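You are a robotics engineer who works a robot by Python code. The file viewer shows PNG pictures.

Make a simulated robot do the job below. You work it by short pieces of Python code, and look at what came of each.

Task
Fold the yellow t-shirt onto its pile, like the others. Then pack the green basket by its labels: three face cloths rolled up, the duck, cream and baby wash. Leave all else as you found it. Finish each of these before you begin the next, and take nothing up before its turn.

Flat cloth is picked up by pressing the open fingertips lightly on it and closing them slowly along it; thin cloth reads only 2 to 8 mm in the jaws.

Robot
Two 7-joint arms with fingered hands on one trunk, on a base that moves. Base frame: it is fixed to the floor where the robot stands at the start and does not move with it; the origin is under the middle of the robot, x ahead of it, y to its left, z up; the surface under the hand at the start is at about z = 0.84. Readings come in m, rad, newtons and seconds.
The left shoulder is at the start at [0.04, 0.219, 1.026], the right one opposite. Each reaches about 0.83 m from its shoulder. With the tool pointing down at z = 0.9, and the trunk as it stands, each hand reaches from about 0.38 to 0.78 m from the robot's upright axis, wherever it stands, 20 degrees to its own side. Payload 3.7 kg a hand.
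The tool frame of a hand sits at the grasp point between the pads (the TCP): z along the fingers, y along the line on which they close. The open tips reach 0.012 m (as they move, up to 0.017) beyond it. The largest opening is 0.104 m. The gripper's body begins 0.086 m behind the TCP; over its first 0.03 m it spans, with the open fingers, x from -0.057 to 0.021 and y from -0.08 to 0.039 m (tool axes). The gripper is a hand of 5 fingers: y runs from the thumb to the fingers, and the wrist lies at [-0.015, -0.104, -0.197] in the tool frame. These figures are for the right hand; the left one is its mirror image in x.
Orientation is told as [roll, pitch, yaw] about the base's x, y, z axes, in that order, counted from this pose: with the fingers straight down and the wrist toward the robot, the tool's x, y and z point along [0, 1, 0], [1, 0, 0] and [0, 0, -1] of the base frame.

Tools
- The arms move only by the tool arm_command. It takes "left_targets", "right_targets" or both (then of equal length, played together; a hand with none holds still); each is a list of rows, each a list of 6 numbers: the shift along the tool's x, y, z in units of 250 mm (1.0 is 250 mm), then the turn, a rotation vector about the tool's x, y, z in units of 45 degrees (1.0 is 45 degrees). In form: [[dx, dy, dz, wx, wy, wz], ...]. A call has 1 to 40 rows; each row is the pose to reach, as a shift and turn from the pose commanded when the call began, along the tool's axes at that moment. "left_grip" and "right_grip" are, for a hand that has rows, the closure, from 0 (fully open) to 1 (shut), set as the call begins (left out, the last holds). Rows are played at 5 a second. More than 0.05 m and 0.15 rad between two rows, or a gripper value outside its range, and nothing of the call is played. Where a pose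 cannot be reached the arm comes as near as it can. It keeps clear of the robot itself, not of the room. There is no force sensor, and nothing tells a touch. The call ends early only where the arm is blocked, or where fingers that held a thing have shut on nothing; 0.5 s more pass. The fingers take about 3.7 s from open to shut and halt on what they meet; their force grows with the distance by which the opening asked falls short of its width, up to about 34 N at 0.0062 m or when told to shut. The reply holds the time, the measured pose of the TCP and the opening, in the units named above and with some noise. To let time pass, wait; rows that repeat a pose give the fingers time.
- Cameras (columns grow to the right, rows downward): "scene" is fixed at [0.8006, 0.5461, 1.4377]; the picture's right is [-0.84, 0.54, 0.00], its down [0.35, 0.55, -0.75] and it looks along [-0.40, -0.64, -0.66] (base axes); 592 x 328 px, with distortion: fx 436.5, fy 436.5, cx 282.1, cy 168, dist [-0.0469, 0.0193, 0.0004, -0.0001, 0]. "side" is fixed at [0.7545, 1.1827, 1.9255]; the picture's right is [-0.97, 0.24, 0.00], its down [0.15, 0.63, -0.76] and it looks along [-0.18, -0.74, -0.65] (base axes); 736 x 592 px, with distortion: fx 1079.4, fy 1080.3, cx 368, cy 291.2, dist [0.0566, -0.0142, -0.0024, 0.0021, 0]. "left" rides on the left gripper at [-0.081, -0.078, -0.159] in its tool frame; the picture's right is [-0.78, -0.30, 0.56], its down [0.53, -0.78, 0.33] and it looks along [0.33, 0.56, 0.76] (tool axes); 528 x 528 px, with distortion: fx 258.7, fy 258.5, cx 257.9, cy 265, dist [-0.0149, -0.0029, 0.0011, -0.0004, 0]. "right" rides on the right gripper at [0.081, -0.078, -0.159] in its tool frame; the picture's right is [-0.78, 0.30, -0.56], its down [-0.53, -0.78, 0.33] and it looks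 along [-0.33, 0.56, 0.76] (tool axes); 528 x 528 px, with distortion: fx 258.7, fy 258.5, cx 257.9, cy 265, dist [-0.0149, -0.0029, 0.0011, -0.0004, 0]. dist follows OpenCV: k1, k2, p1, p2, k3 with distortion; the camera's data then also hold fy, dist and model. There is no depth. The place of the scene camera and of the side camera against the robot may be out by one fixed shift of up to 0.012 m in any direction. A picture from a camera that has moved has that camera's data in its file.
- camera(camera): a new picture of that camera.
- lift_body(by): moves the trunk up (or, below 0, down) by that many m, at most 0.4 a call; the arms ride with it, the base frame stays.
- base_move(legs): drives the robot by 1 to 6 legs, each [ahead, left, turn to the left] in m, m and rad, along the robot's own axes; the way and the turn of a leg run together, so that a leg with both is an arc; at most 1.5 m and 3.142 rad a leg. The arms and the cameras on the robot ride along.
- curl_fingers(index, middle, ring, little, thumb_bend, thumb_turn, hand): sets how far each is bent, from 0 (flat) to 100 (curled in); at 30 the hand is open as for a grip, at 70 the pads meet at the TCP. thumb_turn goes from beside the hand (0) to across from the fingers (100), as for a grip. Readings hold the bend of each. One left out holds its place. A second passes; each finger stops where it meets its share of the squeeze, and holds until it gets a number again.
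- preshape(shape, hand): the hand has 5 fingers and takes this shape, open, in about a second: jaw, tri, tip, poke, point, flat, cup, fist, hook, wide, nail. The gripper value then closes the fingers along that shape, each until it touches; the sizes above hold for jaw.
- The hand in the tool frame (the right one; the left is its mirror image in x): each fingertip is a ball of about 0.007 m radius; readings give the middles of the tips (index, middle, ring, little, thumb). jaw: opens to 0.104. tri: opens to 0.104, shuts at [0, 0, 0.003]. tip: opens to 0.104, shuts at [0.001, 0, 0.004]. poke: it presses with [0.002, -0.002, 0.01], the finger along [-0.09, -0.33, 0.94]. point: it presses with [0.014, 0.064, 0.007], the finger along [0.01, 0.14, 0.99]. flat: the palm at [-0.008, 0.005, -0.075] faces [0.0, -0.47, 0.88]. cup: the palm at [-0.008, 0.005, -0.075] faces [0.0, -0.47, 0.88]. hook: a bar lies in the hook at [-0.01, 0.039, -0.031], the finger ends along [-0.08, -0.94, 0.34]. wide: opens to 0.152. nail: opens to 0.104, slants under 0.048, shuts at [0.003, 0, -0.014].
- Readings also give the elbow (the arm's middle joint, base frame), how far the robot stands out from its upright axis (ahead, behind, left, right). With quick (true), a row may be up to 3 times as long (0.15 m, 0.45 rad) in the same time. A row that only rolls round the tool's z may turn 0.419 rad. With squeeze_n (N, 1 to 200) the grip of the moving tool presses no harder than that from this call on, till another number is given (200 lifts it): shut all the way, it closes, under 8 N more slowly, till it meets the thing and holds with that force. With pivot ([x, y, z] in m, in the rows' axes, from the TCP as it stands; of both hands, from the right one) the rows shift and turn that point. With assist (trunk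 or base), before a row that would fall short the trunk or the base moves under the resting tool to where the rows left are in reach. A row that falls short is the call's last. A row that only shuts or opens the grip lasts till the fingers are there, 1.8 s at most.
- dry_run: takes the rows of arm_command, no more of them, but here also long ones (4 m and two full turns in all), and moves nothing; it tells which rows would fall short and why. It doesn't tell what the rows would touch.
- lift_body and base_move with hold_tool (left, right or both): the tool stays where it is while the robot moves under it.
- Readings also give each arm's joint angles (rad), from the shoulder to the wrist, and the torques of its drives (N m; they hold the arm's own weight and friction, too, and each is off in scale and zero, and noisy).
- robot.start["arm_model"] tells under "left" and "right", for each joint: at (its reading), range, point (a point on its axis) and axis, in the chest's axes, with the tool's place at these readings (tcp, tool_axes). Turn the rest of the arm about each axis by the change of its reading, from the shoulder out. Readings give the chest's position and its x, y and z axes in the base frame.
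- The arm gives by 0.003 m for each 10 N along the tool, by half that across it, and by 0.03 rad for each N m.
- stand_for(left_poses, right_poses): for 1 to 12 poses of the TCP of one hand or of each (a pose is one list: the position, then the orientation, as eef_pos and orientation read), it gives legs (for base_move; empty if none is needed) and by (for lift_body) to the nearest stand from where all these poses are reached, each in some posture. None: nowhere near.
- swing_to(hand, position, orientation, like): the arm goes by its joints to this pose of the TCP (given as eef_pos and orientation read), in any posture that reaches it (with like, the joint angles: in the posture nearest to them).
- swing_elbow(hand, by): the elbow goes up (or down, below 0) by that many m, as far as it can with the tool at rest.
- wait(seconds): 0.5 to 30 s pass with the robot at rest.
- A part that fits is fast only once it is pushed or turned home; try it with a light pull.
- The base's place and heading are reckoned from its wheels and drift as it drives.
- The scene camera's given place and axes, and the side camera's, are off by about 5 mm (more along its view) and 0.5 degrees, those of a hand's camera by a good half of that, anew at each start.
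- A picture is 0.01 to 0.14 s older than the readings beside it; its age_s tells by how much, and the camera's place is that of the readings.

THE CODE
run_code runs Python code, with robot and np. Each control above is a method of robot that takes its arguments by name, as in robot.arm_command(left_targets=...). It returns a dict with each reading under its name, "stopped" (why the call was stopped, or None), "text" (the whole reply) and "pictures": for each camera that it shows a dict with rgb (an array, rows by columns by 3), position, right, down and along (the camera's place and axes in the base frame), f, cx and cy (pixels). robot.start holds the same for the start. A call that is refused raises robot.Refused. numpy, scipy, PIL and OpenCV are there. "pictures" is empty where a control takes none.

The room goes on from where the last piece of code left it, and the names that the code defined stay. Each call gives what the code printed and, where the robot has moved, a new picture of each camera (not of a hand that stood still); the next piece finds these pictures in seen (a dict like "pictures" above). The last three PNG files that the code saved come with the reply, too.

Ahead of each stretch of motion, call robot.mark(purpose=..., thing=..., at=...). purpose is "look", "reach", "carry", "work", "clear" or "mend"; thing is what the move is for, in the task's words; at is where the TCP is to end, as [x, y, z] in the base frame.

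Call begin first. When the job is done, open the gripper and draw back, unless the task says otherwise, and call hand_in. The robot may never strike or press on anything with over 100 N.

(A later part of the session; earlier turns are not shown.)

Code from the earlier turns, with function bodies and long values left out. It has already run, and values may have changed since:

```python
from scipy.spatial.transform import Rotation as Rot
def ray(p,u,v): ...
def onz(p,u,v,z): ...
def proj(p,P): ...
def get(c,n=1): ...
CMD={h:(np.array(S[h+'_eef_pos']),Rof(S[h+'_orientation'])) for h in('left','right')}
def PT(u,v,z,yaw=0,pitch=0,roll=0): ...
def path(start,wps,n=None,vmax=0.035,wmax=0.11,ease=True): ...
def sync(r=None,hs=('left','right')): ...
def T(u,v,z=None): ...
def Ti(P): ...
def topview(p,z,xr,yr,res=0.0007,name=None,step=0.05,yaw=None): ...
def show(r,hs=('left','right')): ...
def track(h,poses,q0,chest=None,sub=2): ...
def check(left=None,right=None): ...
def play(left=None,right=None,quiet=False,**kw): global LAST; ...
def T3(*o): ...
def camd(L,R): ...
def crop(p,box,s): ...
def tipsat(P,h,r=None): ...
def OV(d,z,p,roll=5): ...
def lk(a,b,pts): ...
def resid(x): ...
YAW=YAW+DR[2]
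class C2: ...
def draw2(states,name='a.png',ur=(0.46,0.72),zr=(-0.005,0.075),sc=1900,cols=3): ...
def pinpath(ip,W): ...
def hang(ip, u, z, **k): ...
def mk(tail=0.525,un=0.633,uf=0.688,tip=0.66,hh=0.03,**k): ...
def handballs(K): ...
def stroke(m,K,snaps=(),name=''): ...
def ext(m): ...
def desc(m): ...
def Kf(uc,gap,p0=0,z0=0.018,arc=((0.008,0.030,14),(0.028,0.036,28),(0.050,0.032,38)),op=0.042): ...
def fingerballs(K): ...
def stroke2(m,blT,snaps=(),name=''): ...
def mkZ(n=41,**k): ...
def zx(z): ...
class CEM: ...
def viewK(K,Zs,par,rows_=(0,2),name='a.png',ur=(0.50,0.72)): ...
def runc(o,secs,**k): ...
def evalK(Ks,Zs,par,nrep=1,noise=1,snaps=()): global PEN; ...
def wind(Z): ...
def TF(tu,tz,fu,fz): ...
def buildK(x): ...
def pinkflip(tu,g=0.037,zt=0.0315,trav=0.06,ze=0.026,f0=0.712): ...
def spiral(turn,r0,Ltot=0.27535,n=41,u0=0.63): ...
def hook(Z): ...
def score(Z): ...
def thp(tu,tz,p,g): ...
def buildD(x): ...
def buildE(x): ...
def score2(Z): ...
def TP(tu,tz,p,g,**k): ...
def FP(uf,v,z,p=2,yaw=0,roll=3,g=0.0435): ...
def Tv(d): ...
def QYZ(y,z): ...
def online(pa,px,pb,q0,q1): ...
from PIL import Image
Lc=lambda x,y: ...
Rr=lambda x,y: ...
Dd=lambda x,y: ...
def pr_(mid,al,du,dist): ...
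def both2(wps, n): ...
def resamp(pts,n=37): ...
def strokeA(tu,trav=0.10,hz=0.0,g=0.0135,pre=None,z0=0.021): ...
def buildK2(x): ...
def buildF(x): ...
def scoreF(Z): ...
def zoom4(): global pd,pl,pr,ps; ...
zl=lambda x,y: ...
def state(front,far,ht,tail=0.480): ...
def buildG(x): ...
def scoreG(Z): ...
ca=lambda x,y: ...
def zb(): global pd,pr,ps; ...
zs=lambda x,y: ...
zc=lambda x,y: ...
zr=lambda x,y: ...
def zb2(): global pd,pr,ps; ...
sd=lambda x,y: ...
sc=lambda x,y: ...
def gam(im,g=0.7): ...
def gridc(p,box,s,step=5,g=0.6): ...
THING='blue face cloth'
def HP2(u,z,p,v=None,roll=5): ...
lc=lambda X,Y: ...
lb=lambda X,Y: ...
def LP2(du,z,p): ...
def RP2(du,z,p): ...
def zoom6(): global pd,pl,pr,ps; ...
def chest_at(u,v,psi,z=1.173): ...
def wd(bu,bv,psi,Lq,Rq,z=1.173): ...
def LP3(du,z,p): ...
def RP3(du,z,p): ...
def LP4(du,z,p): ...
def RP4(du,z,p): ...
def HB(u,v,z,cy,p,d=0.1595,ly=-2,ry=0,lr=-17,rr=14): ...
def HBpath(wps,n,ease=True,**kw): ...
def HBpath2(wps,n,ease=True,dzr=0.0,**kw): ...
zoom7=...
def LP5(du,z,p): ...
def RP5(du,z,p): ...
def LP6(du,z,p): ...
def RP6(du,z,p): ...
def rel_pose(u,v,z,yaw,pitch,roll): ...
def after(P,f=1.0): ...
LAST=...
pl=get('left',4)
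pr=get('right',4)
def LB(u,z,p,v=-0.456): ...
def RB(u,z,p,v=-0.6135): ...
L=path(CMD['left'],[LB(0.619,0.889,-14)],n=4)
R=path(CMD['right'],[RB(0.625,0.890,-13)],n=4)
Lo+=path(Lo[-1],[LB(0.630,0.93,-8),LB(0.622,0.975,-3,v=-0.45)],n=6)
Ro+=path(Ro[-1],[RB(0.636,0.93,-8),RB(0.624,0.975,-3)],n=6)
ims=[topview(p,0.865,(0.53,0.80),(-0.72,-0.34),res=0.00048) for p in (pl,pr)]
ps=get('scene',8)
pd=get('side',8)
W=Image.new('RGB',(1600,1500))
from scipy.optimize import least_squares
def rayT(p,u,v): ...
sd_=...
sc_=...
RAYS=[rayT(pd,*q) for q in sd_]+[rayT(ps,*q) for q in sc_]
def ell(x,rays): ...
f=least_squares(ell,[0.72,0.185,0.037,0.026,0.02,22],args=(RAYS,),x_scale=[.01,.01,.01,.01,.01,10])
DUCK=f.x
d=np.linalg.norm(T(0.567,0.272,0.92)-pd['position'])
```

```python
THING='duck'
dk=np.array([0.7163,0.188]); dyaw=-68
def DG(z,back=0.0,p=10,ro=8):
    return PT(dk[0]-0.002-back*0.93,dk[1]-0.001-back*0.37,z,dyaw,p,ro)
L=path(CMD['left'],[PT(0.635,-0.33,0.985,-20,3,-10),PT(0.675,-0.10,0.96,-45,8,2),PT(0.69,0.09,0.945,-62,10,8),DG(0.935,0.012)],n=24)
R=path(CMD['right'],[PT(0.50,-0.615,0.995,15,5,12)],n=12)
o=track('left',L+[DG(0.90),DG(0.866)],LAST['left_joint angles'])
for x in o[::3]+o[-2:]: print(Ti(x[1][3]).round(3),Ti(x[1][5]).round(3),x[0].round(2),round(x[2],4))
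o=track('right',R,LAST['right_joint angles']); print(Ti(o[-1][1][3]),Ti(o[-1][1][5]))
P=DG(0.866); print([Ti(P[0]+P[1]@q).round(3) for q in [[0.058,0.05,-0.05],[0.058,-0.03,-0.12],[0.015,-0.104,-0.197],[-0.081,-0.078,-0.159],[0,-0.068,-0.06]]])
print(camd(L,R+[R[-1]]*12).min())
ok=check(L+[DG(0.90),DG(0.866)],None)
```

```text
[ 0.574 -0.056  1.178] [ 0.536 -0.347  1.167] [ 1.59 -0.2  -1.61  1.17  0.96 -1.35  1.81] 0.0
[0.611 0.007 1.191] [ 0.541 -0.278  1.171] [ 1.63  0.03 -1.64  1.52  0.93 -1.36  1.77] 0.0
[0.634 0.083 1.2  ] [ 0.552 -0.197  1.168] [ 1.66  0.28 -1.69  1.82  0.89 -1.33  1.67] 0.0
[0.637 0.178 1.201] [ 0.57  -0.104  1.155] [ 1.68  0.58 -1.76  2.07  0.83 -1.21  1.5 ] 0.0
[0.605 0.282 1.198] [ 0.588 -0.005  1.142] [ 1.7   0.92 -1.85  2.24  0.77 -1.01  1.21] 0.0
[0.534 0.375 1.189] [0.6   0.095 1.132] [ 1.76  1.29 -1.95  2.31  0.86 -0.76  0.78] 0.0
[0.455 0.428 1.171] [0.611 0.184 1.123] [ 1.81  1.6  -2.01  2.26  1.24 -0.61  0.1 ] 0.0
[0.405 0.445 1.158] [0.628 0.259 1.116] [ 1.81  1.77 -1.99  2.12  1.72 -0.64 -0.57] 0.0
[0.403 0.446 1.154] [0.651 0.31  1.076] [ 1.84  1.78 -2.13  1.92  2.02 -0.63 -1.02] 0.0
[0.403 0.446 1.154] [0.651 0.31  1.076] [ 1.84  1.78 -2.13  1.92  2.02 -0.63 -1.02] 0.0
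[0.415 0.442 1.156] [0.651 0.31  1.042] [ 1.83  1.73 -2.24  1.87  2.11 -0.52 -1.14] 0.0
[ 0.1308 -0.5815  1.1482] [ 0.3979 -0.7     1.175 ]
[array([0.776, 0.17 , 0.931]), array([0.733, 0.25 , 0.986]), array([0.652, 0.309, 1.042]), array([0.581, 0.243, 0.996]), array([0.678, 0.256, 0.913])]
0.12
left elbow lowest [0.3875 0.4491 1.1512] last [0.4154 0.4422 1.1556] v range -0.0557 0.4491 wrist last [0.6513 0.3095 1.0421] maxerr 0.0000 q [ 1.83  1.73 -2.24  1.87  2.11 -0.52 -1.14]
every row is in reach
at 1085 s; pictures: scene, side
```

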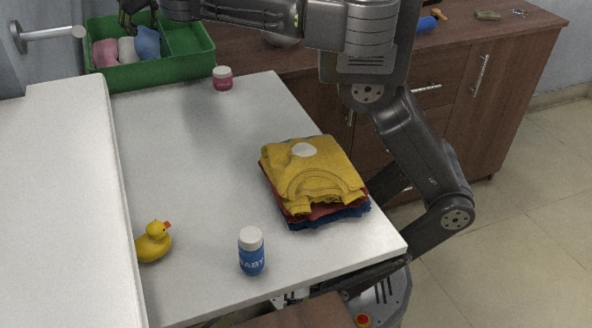

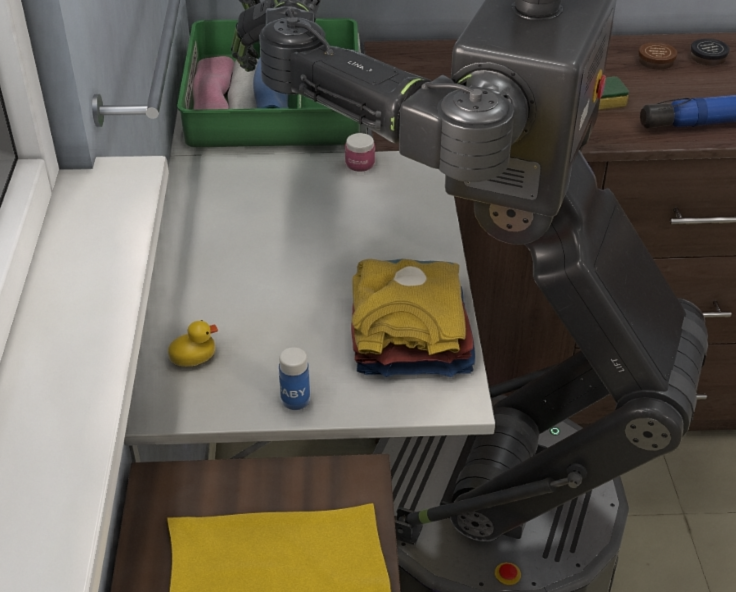

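```python
pd=get('side',3); ps=get('scene',3)
print('sill corner',T3((pd,166.5,157),(ps,102,73.5)),'rail end',T3((pd,153,112),(ps,78,31.5)))
print('sill edge',[Ti(onz(pd,*q,1.175)) for q in [(166.5,160),(146,300),(126,440)]])
def DG(z,back=0.0,p=10,ro=11):
    return PT(dk[0]-0.002-back*0.93,dk[1]-0.001-back*0.37,z,dyaw,p,ro)
L=path(CMD['left'],[PT(0.635,-0.33,0.985,-20,3,-10),PT(0.675,-0.10,0.96,-45,8,3),PT(0.69,0.09,0.945,-62,10,10),DG(0.935,0.010)],n=24)
R=path(CMD['right'],[PT(0.46,-0.62,1.0,-10,5,8)],n=12)
o=track('left',L+[DG(0.90),DG(0.866)],LAST['left_joint angles'])
E=np.array([Ti(x[1][3]) for x in o]); print('max elbow u',E[E[:,0].argmax()],'wrist',[Ti(x[1][5]).round(3) for x in o[-3:]])
o=track('right',R,LAST['right_joint angles']); print('right elbow',Ti(o[-1][1][3]),'wrist',Ti(o[-1][1][5]))
P=DG(0.866); print('camera',Ti(P[0]+P[1]@[-0.081,-0.078,-0.159]),camd(L,R+[R[-1]]*12).min())
print(max(np.linalg.norm(a[0]-b[0]) for a,b in zip(L,L[1:])),max(Rot.from_matrix(a[1].T@b[1]).magnitude() for a,b in zip(L,L[1:])))
# size of the elbow drum in the side picture
Ee=np.array(LAST['left_elbow']); print('elbow px',proj(pd,Ee[None])[0],'m/px',np.linalg.norm(Ee-pd['position'])/1079)
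gridc(pd,(240,0,400,130),7,step=10).save('a.png')
```

```text
sill corner (array([0.7155, 0.1712, 1.1729]), [0.0006, 0.0006]) rail end (array([0.7313, 0.1329, 1.2142]), [0.0008, 0.0008])
sill edge [array([0.7137, 0.1818, 1.175 ]), array([0.7086, 0.4454, 1.175 ]), array([0.7041, 0.6406, 1.175 ])]
max elbow u [0.639  0.1432 1.2023] wrist [array([0.632, 0.302, 1.11 ]), array([0.642, 0.306, 1.075]), array([0.642, 0.306, 1.041])]
right elbow [ 0.05   -0.566   1.1728] wrist [ 0.3336 -0.6406  1.1834]
camera [0.5745 0.2397 0.9909] 0.12
0.03212369948869834 0.06538857077253397
elbow px [296.90294662  57.26218088] m/px 0.0014584490545828323
at 1085 s; pictures: a.png
```

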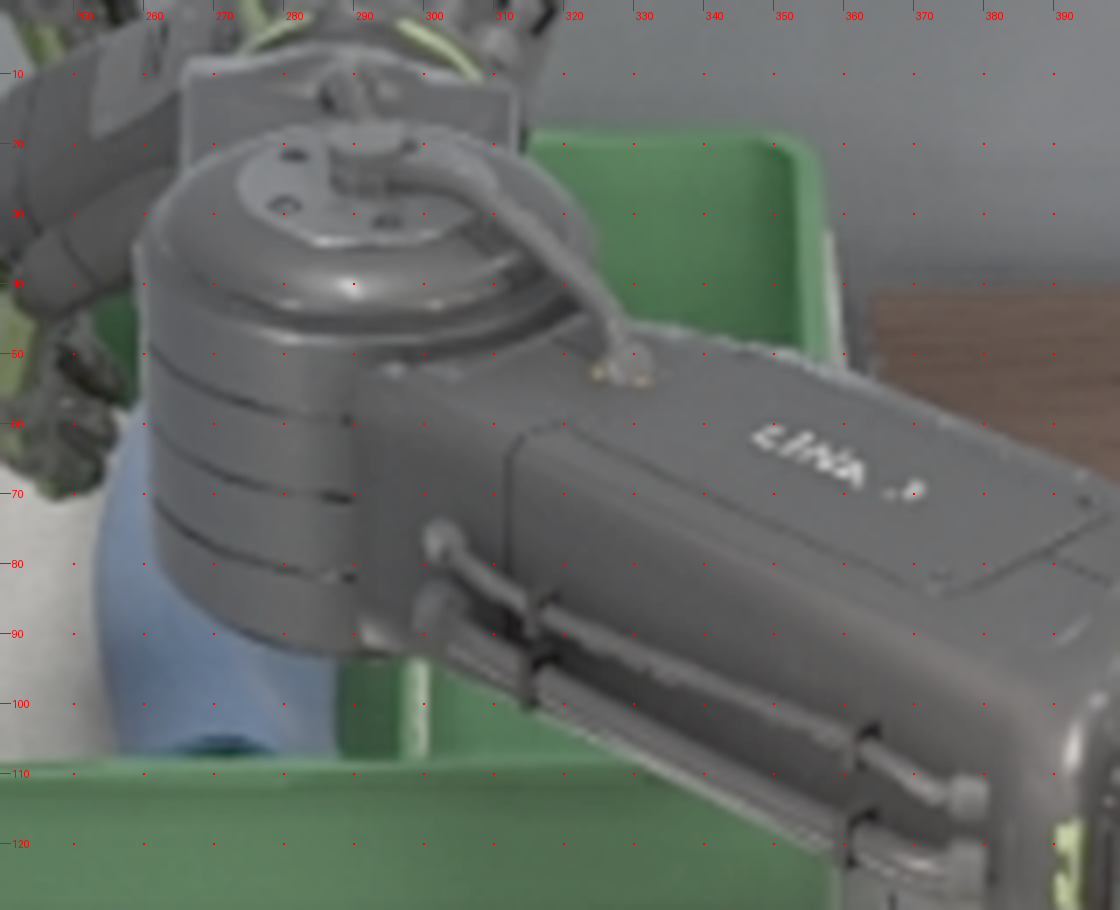

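```python
robot.mark(purpose='reach',thing='duck',at=[float(x) for x in DG(0.866)[0]])
r=robot.base_move(legs=[[-0.0465,-0.0204,-0.087]]); LAST=r; sync(); print(r['stopped']); show(r,['left','right'])
b1=np.array(r['robot x, y, heading']); print(Ti(np.array([b1[0],b1[1],0])),np.degrees(b1[2]-YAW))
L=path(CMD['left'],[PT(0.575,-0.33,0.985,-25,3,-10),PT(0.645,-0.10,0.96,-48,8,3),PT(0.685,0.09,0.945,-63,10,10),DG(0.935,0.010)],n=24)
o=track('left',L+[DG(0.90),DG(0.866)],LAST['left_joint angles'])
E=np.array([Ti(x[1][3]) for x in o]); print('max elbow u',E[E[:,0].argmax()],'lowest',E[E[:,2].argmin()],'wrist',[Ti(x[1][5]).round(3) for x in o[-3:]])
ok=check(L+[DG(0.90),DG(0.866)],None)
```

```text
None
left T [ 0.5322 -0.4847  0.9762] err [0. 0. 0.] ang [0. 0. 0.] w 0.0318 elbow [ 0.5023 -0.1022  1.1752] 
   q [1.574, -0.29, -1.604, 1.033, 0.962, -1.337, 1.808] tau [9.67, 0.96, 6.12, -0.34, -0.78, 0.22, -0.34] 
   idx [-0.006, 0.0219, 0.0042] [ 0.5523 -0.4956  0.9728] th [-0.0001, -0.0238, 0.0033] [ 0.5086 -0.4812  0.9743] [58.0, 58.0, 58.0, 58.0, 57.0, 100.0]
right T [ 0.5201 -0.6474  0.9757] err [0. 0. 0.] ang [0. 0. 0.] w 0.0337 elbow [ 0.1553 -0.5632  1.1459] 
   q [1.405, 0.92, -1.265, 1.04, 1.758, -1.138, -0.222] tau [15.04, 1.57, 5.09, 0.92, 0.35, 0.62, 0.03] 
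   idx [0.0058, 0.0232, 0.0036] [ 0.5438 -0.6442  0.9725] th [0.0003, -0.0233, 0.003] [ 0.497  -0.6431  0.974 ] [58.0, 58.0, 58.0, 58.0, 56.0, 100.0]
[ 0.149  -0.0414  0.    ] -27.781322641669327
max elbow u [0.6026 0.1227 1.2009] lowest [0.3735 0.4333 1.1521] wrist [array([0.632, 0.302, 1.11 ]), array([0.642, 0.306, 1.075]), array([0.642, 0.306, 1.041])]
left elbow lowest [0.3735 0.4333 1.1521] last [0.3986 0.4251 1.1539] v range -0.0866 0.4333 wrist last [0.6418 0.3055 1.0412] maxerr 0.0000 q [ 1.84  1.76 -2.24  1.76  2.17 -0.51 -1.23]
every row is in reach
at 1087 s; pictures: scene, right, left, side
```

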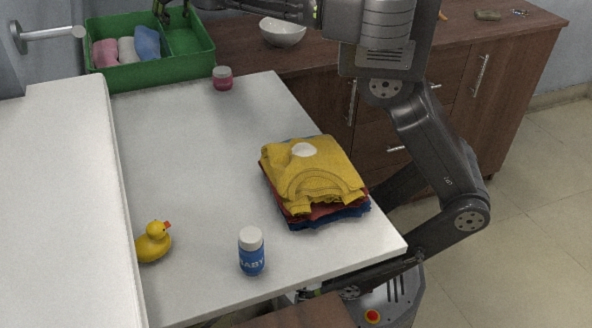

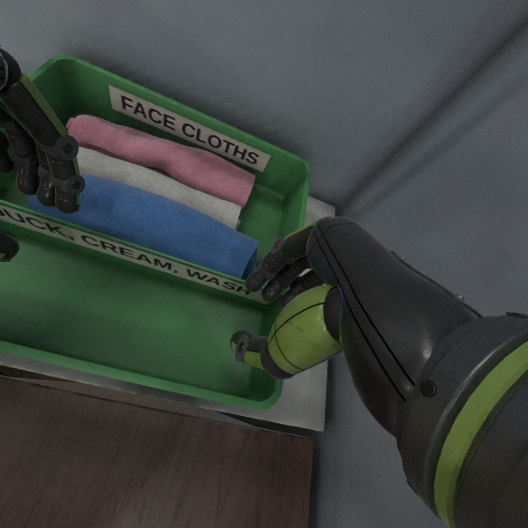

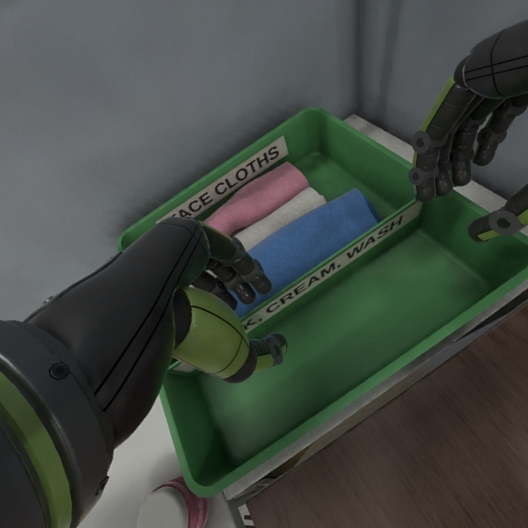

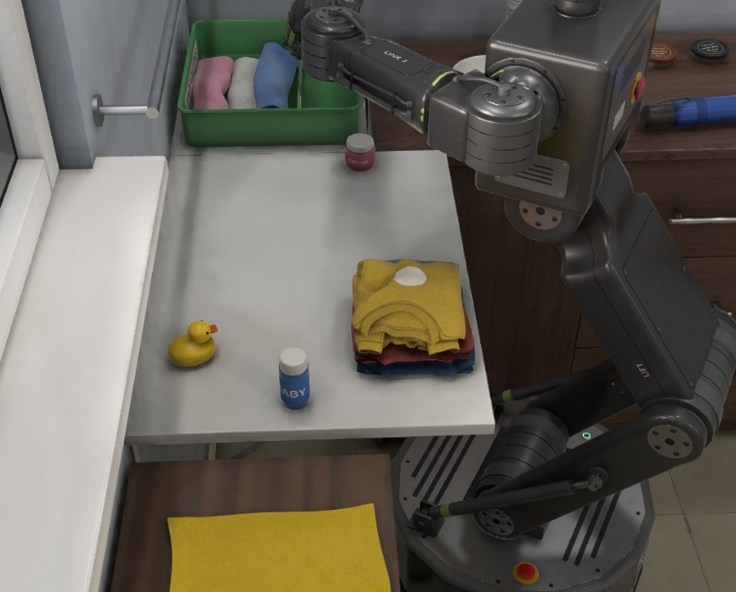

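```python
pl=get('left',4); pr=get('right',4); plB,prB=pl,pr
ims=[topview(p,z,(0.40,0.62),(-0.73,-0.26),res=0.0006,step=0.02) for z in (0.92,0.842) for p in (pl,pr)]
w,h_=ims[0].size
W=Image.new('RGB',(w*2,h_*2))
for i,im in enumerate(ims): W.paste(im,((i%2)*w,(i//2)*h_))
gam(W,0.55).save('t.png')
r=play(L,None,left_grip=0.25,squeeze_n=10)
pl=get('left',3)
gridc(pl,(130,170,430,470),3.4,step=20).save('a.png')
```

```text
left T [0.7063 0.1842 0.9334] err [ 0.0013  0.0009 -0.0016] ang [-0.   0.2  0.1] w 0.0766 elbow [0.3762 0.4384 1.1531] 
   q [1.777, 1.845, -1.936, 1.899, 1.962, -0.7, -0.937] tau [0.83, -3.33, 7.93, 1.24, 0.57, 0.69, -0.19] 
   idx [-0.006, 0.0455, 0.0042] [0.7188 0.1399 0.9361] th [0.0001, -0.0469, 0.0034] [0.6897 0.2267 0.922 ] [40.0, 40.0, 40.0, 40.0, 41.0, 99.0]
at 1093 s; pictures: scene, left, side, t.png, a.png
```

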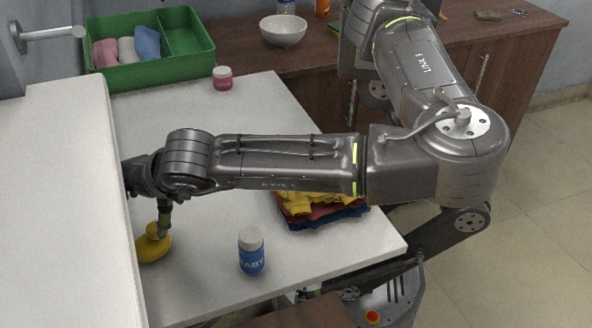

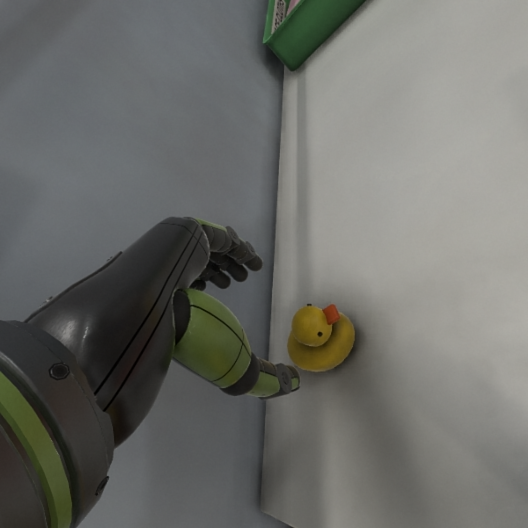

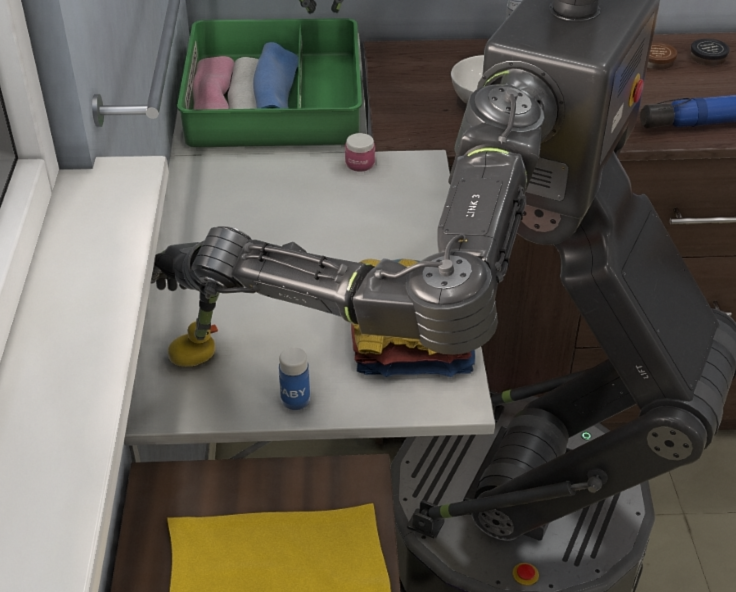

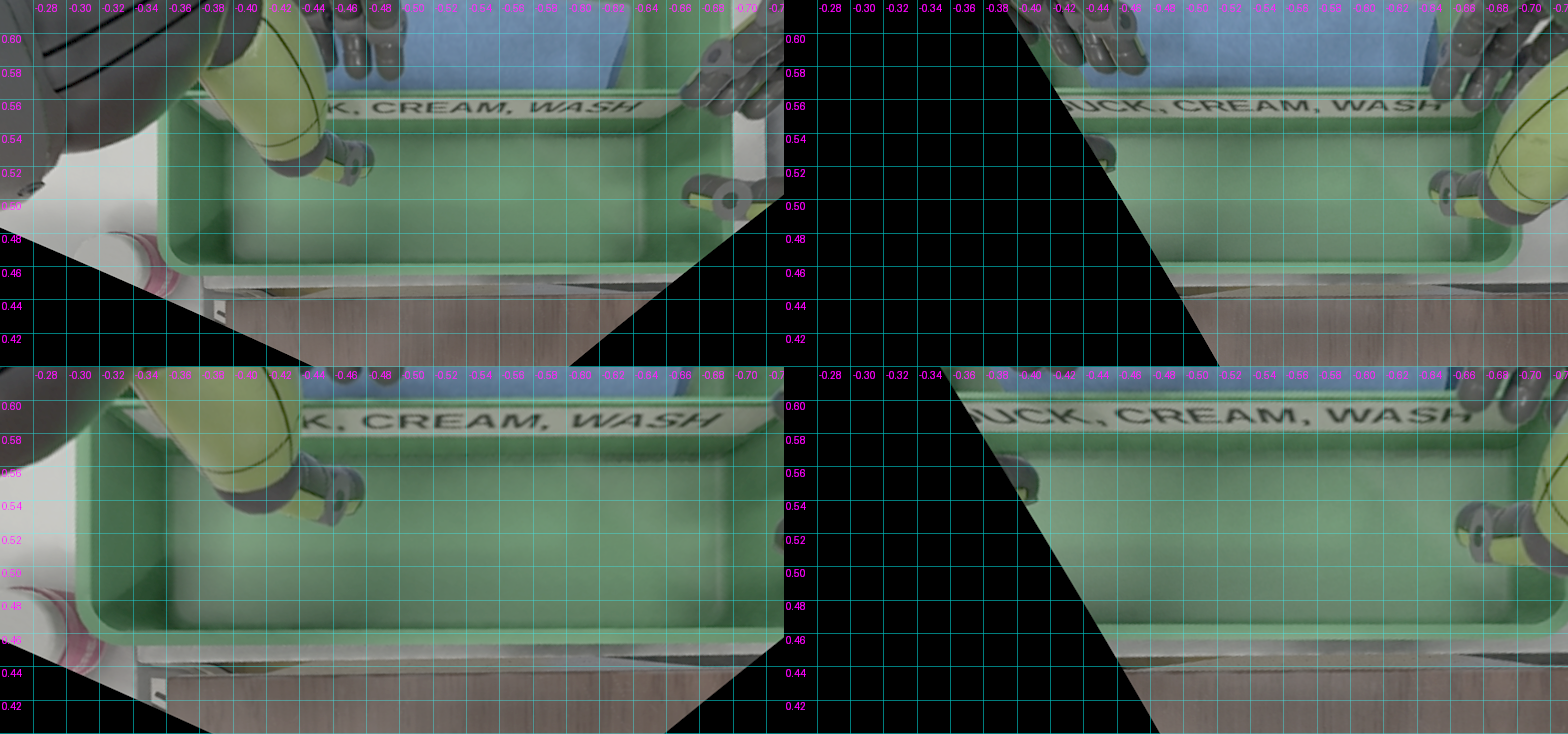

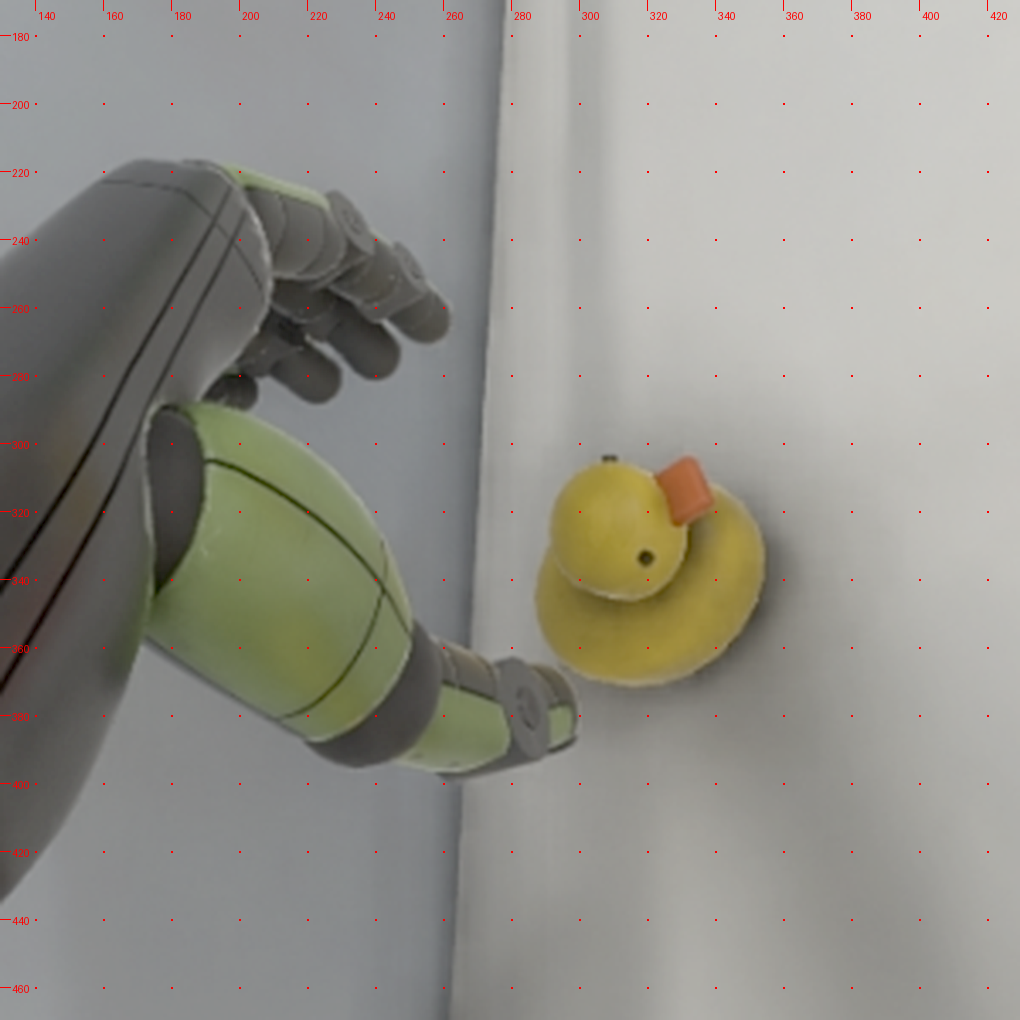

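```python
pts=[(287,345),(290,356),(297,364),(310,370),(322,370.5),(335,366),(347,356),(353,344),(354.5,333),(351,321),(344,314)]
RL=[rayT(pl,*q) for q in pts]
f=least_squares(lambda y: ell([y[0],y[1],*DUCK[2:5],DUCK[5]],RL),DUCK[:2],x_scale=0.01); print(f.x.round(4),np.std(f.fun).round(4))
f2=least_squares(lambda y: ell([y[0],y[1],*DUCK[2:5],y[2]],RL),[*DUCK[:2],22],x_scale=[0.01,0.01,10]); print(f2.x.round(4),np.std(f2.fun).round(4))
print('head',Ti(onz(pl,311.5,325.5,0.891)),'beak',Ti(onz(pl,335.5,311,0.887)))
# where the fixed cameras see the thumb tip against the told place
pd=get('side',3); ps=get('scene',3)
th=CMD['left'][0]+CMD['left'][1]@np.array(LAST['left_fingertips'][4]); print(proj(pd,th[None]),proj(ps,th[None]))
W=Image.new('RGB',(1600,800)); W.paste(gridc(ps,(135,195,195,255),13,step=10),(0,0)); W.paste(gridc(pd,(170,295,235,355),12,step=10),(800,0)); W.save('a.png')
```

```text
[0.71   0.1878] 0.0004
[ 0.7103  0.1879 15.9399] 0.0003
head [0.6948 0.1846 0.891 ] beak [0.675  0.1747 0.887 ]
[[204.42838618 333.25356362]] [[165.07937336 232.01938804]]
at 1093 s; pictures: a.png
```

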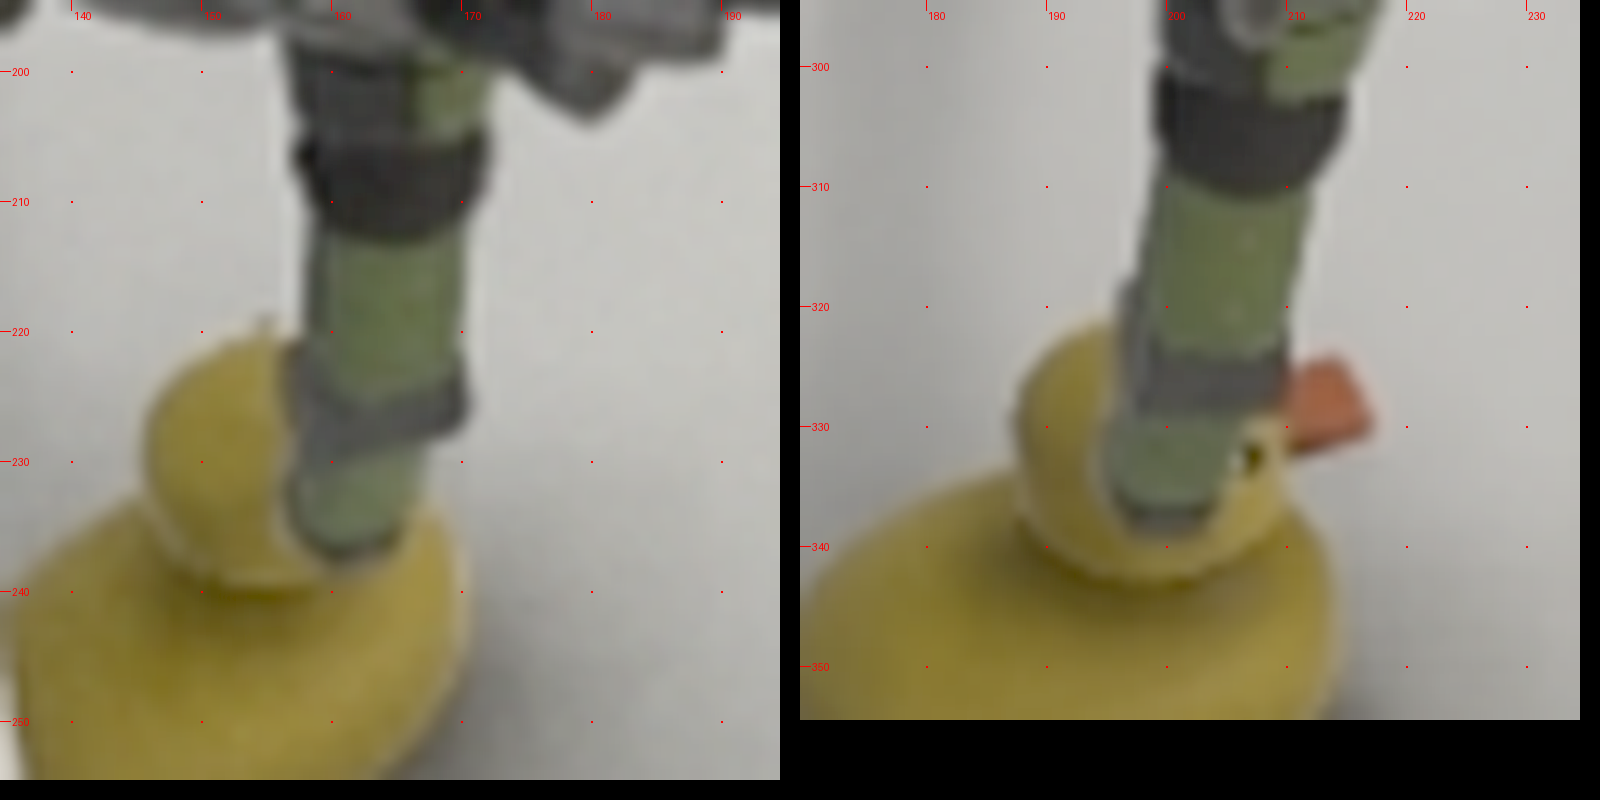

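```python
dk=np.array([0.7102,0.1878]); dyaw=-69
G=DG(0.8645,0,7,11)
L=path(CMD['left'],[DG(0.90,0.003,8,11),G],n=8)
print(tipsat(G,'left'))
r=play(L,None,squeeze_n=8)
pl=get('left',2); pd=get('side',2); ps=get('scene',2)
def zoomL(bs,bd,bl=(150,180,400,430),cam='left'):
    global pl,pd,ps,pr
    p=get(cam,2); pd=get('side',2); ps=get('scene',2)
    if cam=='left': pl=p
    else: pr=p
    W=Image.new('RGB',(1600,1000)); W.paste(crop(p,bl,1000/(bl[2]-bl[0])),(0,0)); W.paste(crop(ps,bs,600/(bs[2]-bs[0])),(1000,0)); W.paste(crop(pd,bd,600/(bd[2]-bd[0])),(1000,500)); gam(W,0.7).save('a.png')
zoomL((115,200,205,275),(140,290,250,382))
```

```text
[[0.7199 0.1422 0.8648]
 [0.7351 0.1478 0.8684]
 [0.7493 0.1535 0.8757]
 [0.7616 0.1602 0.8921]
 [0.6924 0.2301 0.8555]]
left T [0.709  0.1873 0.8628] err [ 0.0008  0.0005 -0.0017] ang [-0.4 -0.2 -0.1] w 0.0766 elbow [0.4012 0.4303 1.155 ] 
   q [1.778, 1.756, -2.169, 1.81, 2.044, -0.527, -1.114] tau [1.37, -2.4, 7.98, 1.26, 0.5, 0.59, -0.21] 
   idx [-0.006, 0.0455, 0.0042] [0.7206 0.1427 0.8634] th [0.0001, -0.0469, 0.0034] [0.6933 0.2306 0.8535] [40.0, 40.0, 40.0, 40.0, 41.0, 99.0]
at 1095 s; pictures: scene, left, side, a.png
```

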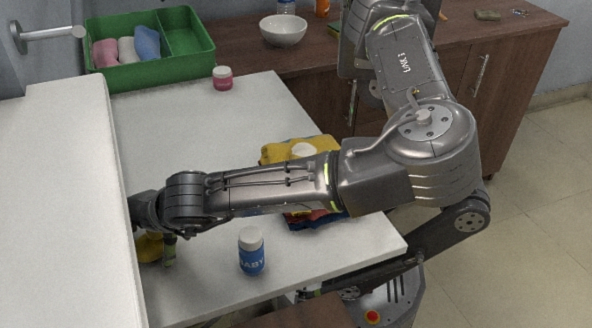

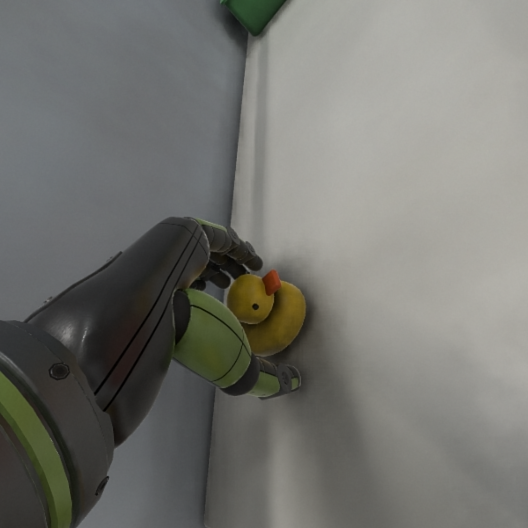

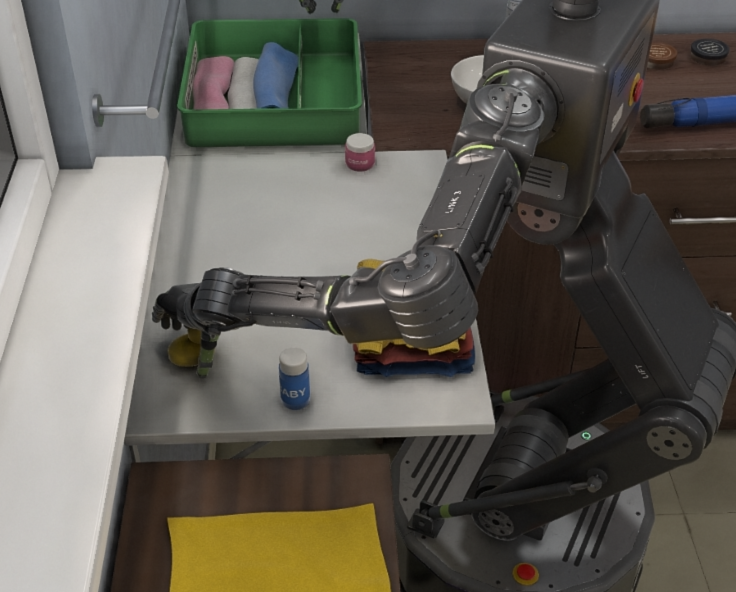

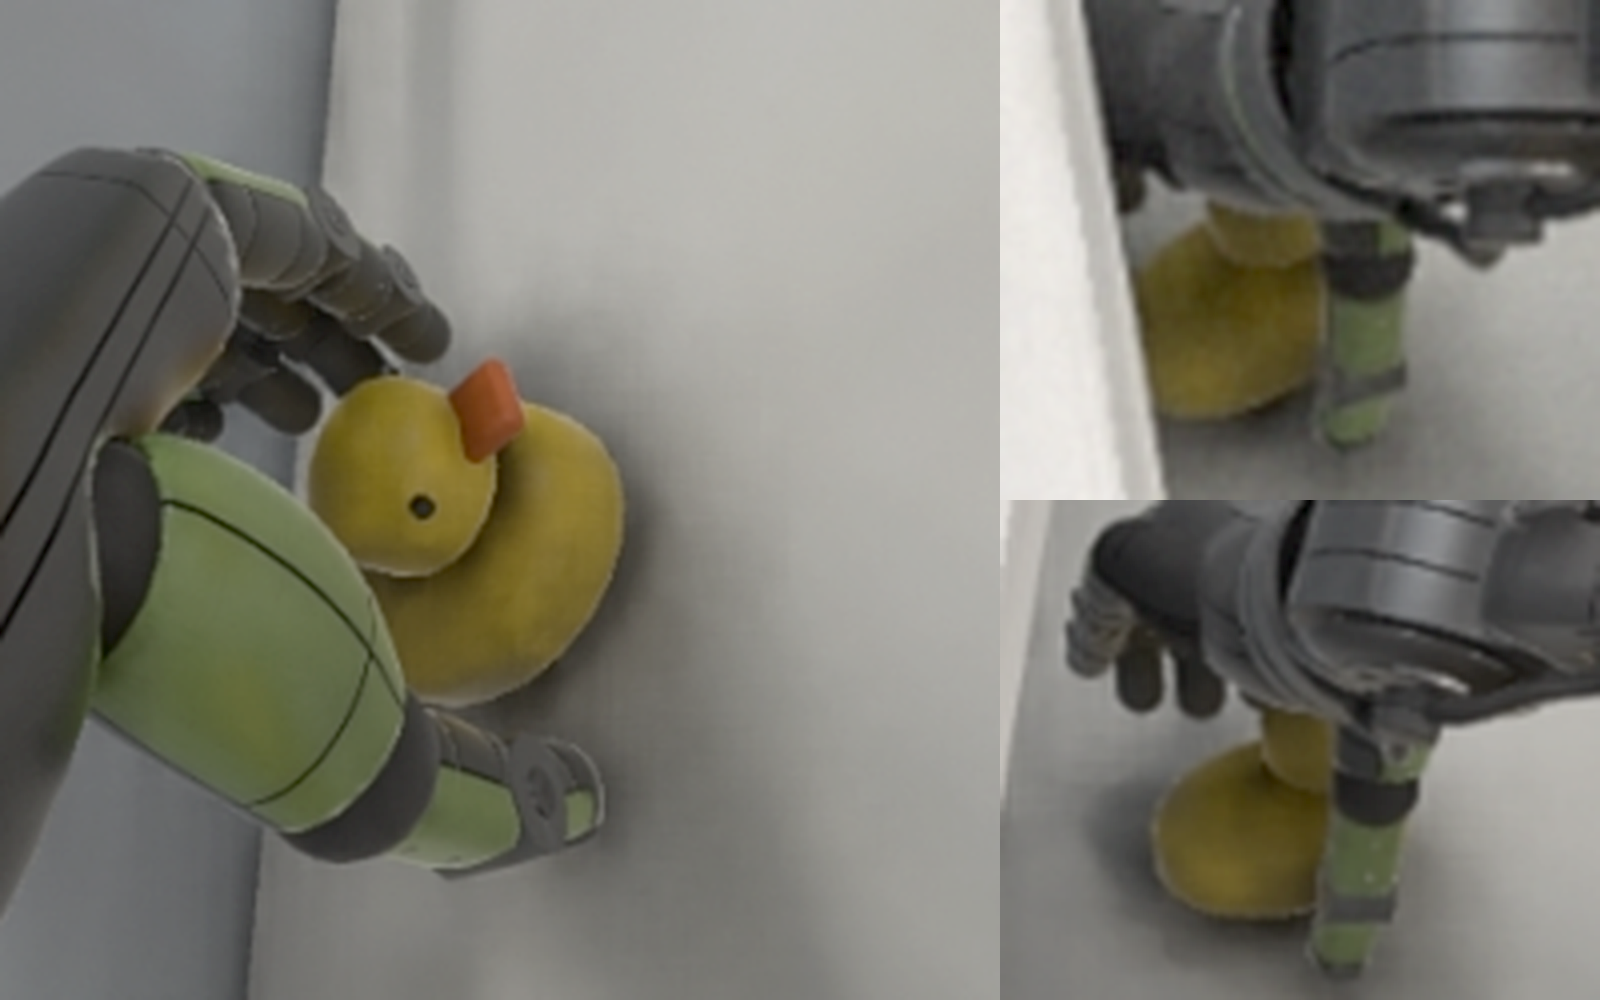

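```python
robot.mark(purpose='reach',thing='duck',at=list(map(float,CMD['left'][0])))
r=play(left=[CMD['left']]*5,left_grip=1.0,squeeze_n=8)
print(r['text'][:900])
zoomL((250,150,400,270),(330,220,480,370),(150,180,450,480))
```

```text
left T [0.7088 0.1874 0.863 ] err [ 0.0006  0.0006 -0.0015] ang [-0.2  0.3 -0.1] w 0.0418 elbow [0.4021 0.4303 1.155 ] 
   q [1.775, 1.752, -2.164, 1.806, 2.039, -0.536, -1.103] tau [1.55, -3.01, 7.32, 0.75, 0.51, 0.43, -0.26] 
   idx [-0.006, 0.0273, 0.0042] [0.7139 0.1597 0.8612] th [0.0004, -0.0305, 0.0028] [0.6989 0.2157 0.8566] [54.0, 54.0, 58.0, 59.0, 55.0, 100.0]
clock: 1097.1
left_eef_pos: [0.7317, 0.0471, 0.863]
left_orientation: [0.187, -0.124, -1.4]
left_width: 0.0418
left_shape: jaw
left_bend: [54.0, 54.0, 58.0, 59.0, 55.0, 100.0]
left_fingertips: [[-0.006, 0.0273, 0.0042], [0.0114, 0.0279, 0.0039], [0.0266, 0.0226, -0.0006], [0.0427, 0.0239, -0.0118], [0.0004, -0.0305, 0.0028]]
left_joint angles: [1.775, 1.752, -2.164, 1.806, 2.039, -0.536, -1.103]
left_joint torques: [1.55, -3.01, 7.32, 0.75, 0.51, 0.43, -0.26]
left_elbow: [0.4779, 0.3448, 1.155]
right_eef_pos: [0.387, -0.7338, 0.9753]
right_orientation: [0.242, 0.052, -0.333]
right_width: 0.0337
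right_shape: jaw
right_bend: [58.0, 58.0, 58.0, 58.0, 56.0, 100.0]
right_fingertips: [[0.0058, 0.0232, 0.0036], [-0.0118, 0.0236, 0.0037], [-0.0281, 0.0229, 0.0004], [-0.0424, 0.0249, -0.0117], [0.0003, -0.0233, 0.003]]
right_joint angles: [1.403, 0.916, -1.264, 1.028, 1.763, -1.14, -0.234]
right_
at 1097 s; pictures: scene, left, side, a.png
```

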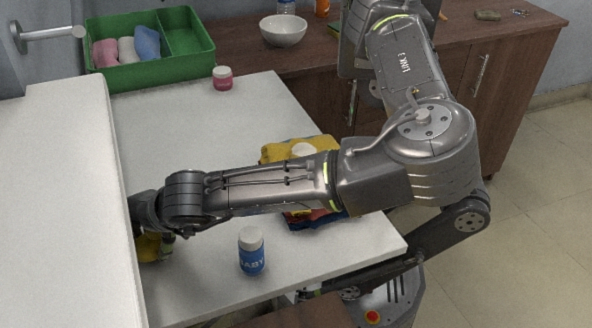

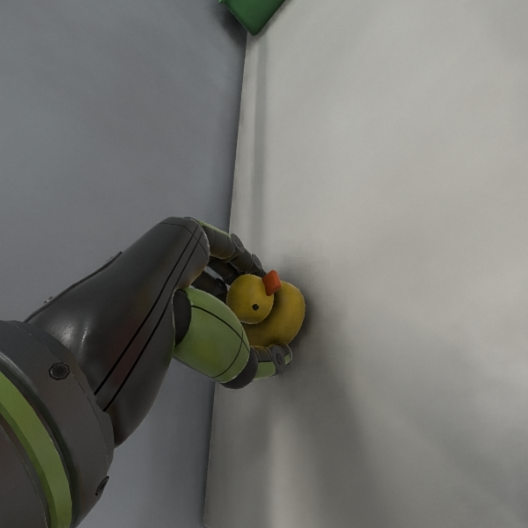

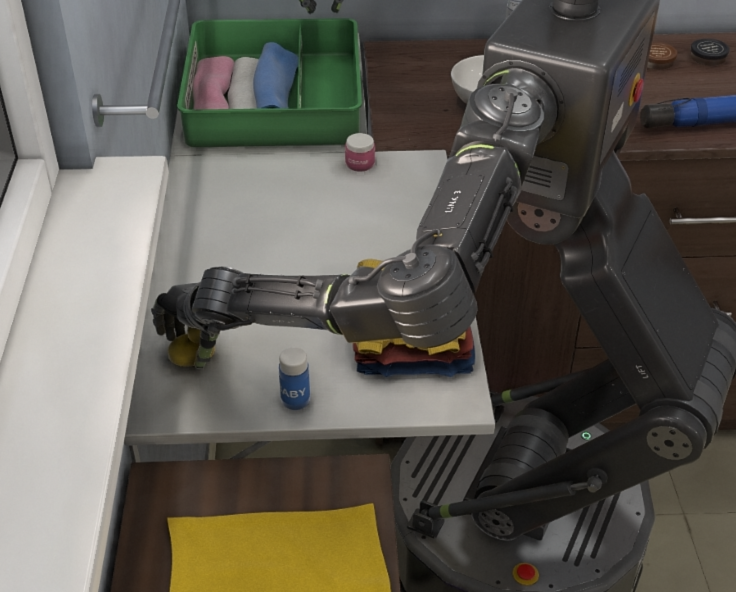

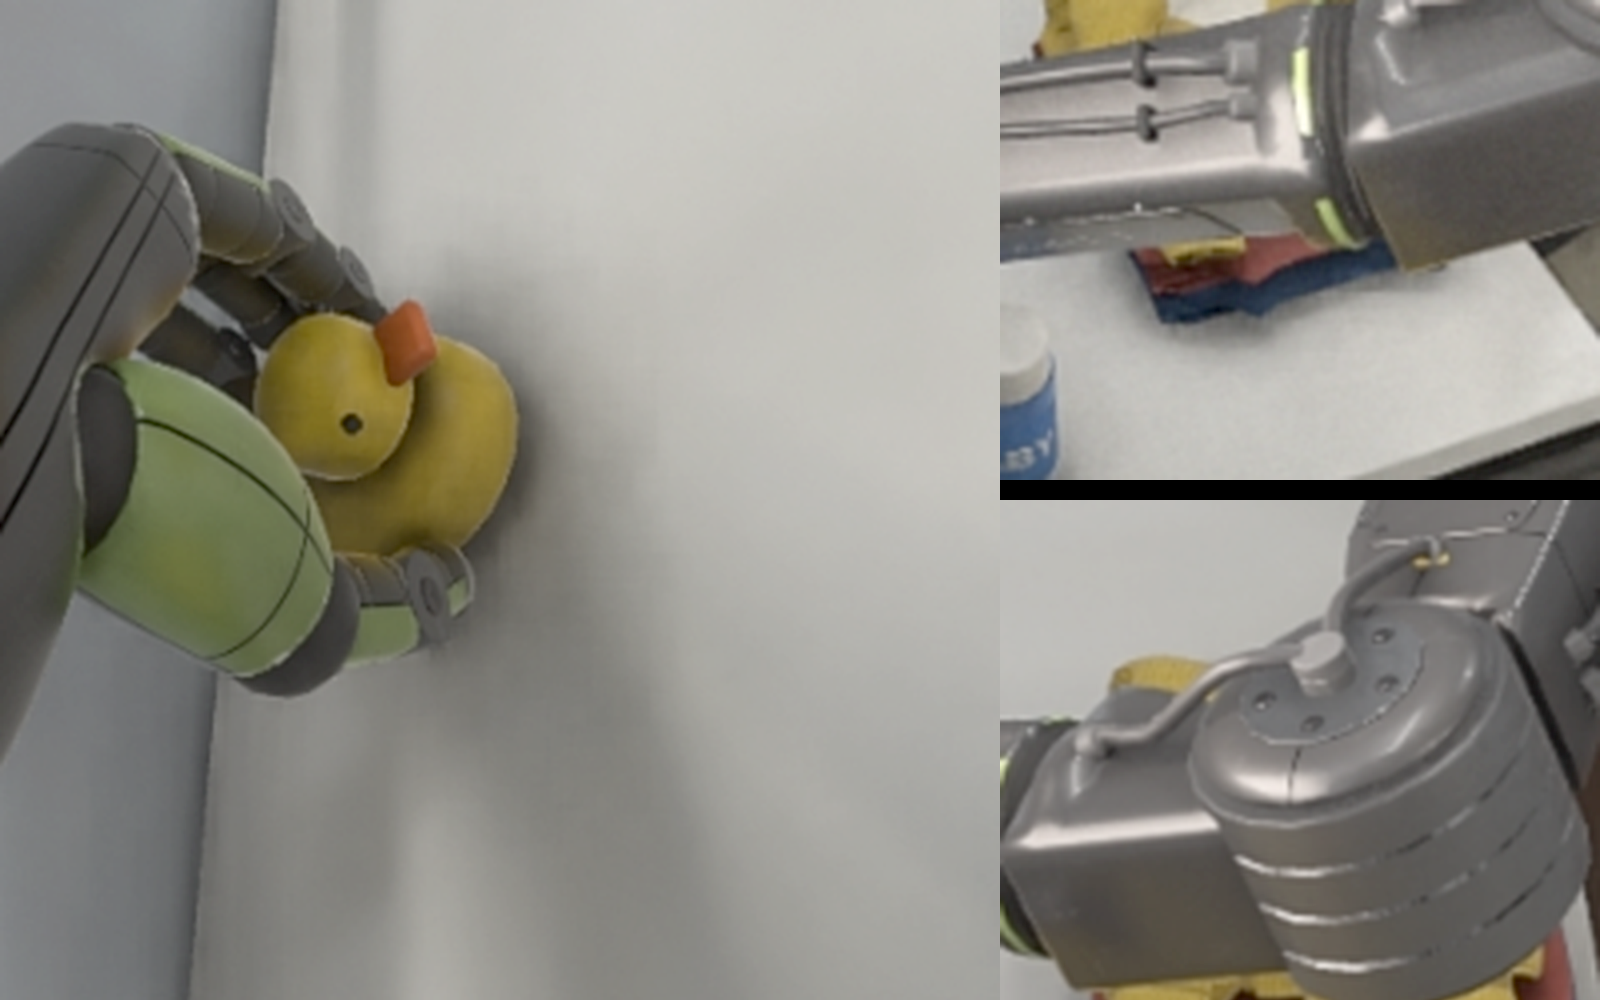

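```python
wps=[DG(0.895,0.004,7,11),DG(0.935,0.02,8,11),PT(0.675,0.08,0.95,-70,8,11),PT(0.625,-0.10,0.97,-76,8,11),PT(0.56,-0.28,0.99,-88,7,11),PT(0.522,-0.42,0.99,-98,7,11),PT(0.513,-0.456,0.965,-100,7,11)]
Lp=path(CMD['left'],wps)
print(len(Lp))
check(left=Lp+path(Lp[-1],[PT(0.513,-0.458,0.8685,-100,7,11)]))
tr=track('left',Lp,LAST['left_joint angles'])
for P,(q,pts,e) in list(zip(Lp,tr))[::2]:
    print(Ti(P[0]).round(3),'wrist',Ti(P[0]+P[1]@[0.015,-0.104,-0.197]).round(3),'elbow',Ti(pts[3]).round(3),q.round(2),round(e,4))
print(camd([Lp[-1]],[CMD['right']]))
```

```text
27
left elbow lowest [ 0.546  -0.0486  1.1329] last [ 0.546  -0.0486  1.1329] v range -0.0486 0.4393 wrist last [ 0.5127 -0.3284  1.0507] maxerr 0.0000 q [ 1.45 -0.07 -1.84  1.19  1.23 -0.54  0.18]
every row is in reach
[0.706 0.186 0.887] wrist [0.639 0.296 1.069] elbow [0.393 0.432 1.155] [ 1.78  1.78 -2.09  1.84  1.97 -0.6  -1.02] 0.0
[0.692 0.18  0.932] wrist [0.624 0.294 1.112] elbow [0.372 0.439 1.152] [ 1.79  1.86 -1.95  1.94  1.89 -0.73 -0.89] 0.0
[0.681 0.149 0.943] wrist [0.614 0.263 1.123] elbow [0.379 0.437 1.156] [ 1.78  1.83 -1.91  2.04  1.79 -0.71 -0.72] 0.0
[0.676 0.086 0.949] wrist [0.61  0.2   1.129] elbow [0.42  0.422 1.165] [ 1.75  1.69 -1.9   2.13  1.57 -0.65 -0.39] 0.0
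[0.663 0.029 0.956] wrist [0.601 0.146 1.136] elbow [0.459 0.401 1.173] [ 1.75  1.55 -1.9   2.19  1.38 -0.65 -0.11] 0.0
[ 0.646 -0.031  0.963] wrist [0.588 0.088 1.142] elbow [0.504 0.366 1.183] [ 1.75  1.37 -1.89  2.23  1.19 -0.67  0.18] 0.0
[ 0.627 -0.093  0.969] wrist [0.573 0.027 1.149] elbow [0.547 0.317 1.193] [ 1.74  1.16 -1.86  2.23  1.06 -0.73  0.42] 0.0
[ 0.606 -0.155  0.978] wrist [ 0.56  -0.032  1.158] elbow [0.579 0.258 1.202] [ 1.73  0.95 -1.82  2.18  1.03 -0.77  0.53] 0.0
[ 0.583 -0.215  0.986] wrist [ 0.546 -0.09   1.167] elbow [0.598 0.196 1.211] [ 1.73  0.74 -1.79  2.09  1.05 -0.8   0.58] 0.0
[ 0.562 -0.272  0.99 ] wrist [ 0.534 -0.146  1.172] elbow [0.604 0.136 1.216] [ 1.73  0.55 -1.77  1.97  1.09 -0.8   0.57] 0.0
[ 0.546 -0.327  0.99 ] wrist [ 0.526 -0.199  1.172] elbow [0.6   0.082 1.216] [ 1.72  0.38 -1.75  1.81  1.15 -0.77  0.51] 0.0
[ 0.533 -0.377  0.99 ] wrist [ 0.521 -0.248  1.172] elbow [0.588 0.035 1.214] [ 1.71  0.23 -1.74  1.64  1.23 -0.74  0.4 ] 0.0
[ 0.522 -0.42   0.99 ] wrist [ 0.517 -0.291  1.172] elbow [ 0.573 -0.005  1.208] [ 1.69  0.1  -1.73  1.46  1.34 -0.71  0.26] 0.0
[ 0.513 -0.456  0.965] wrist [ 0.513 -0.327  1.147] elbow [ 0.556 -0.039  1.188] [ 1.62 -0.03 -1.74  1.29  1.37 -0.67  0.15] 0.0
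[0.26]
at 1097 s; pictures: scene, side
```

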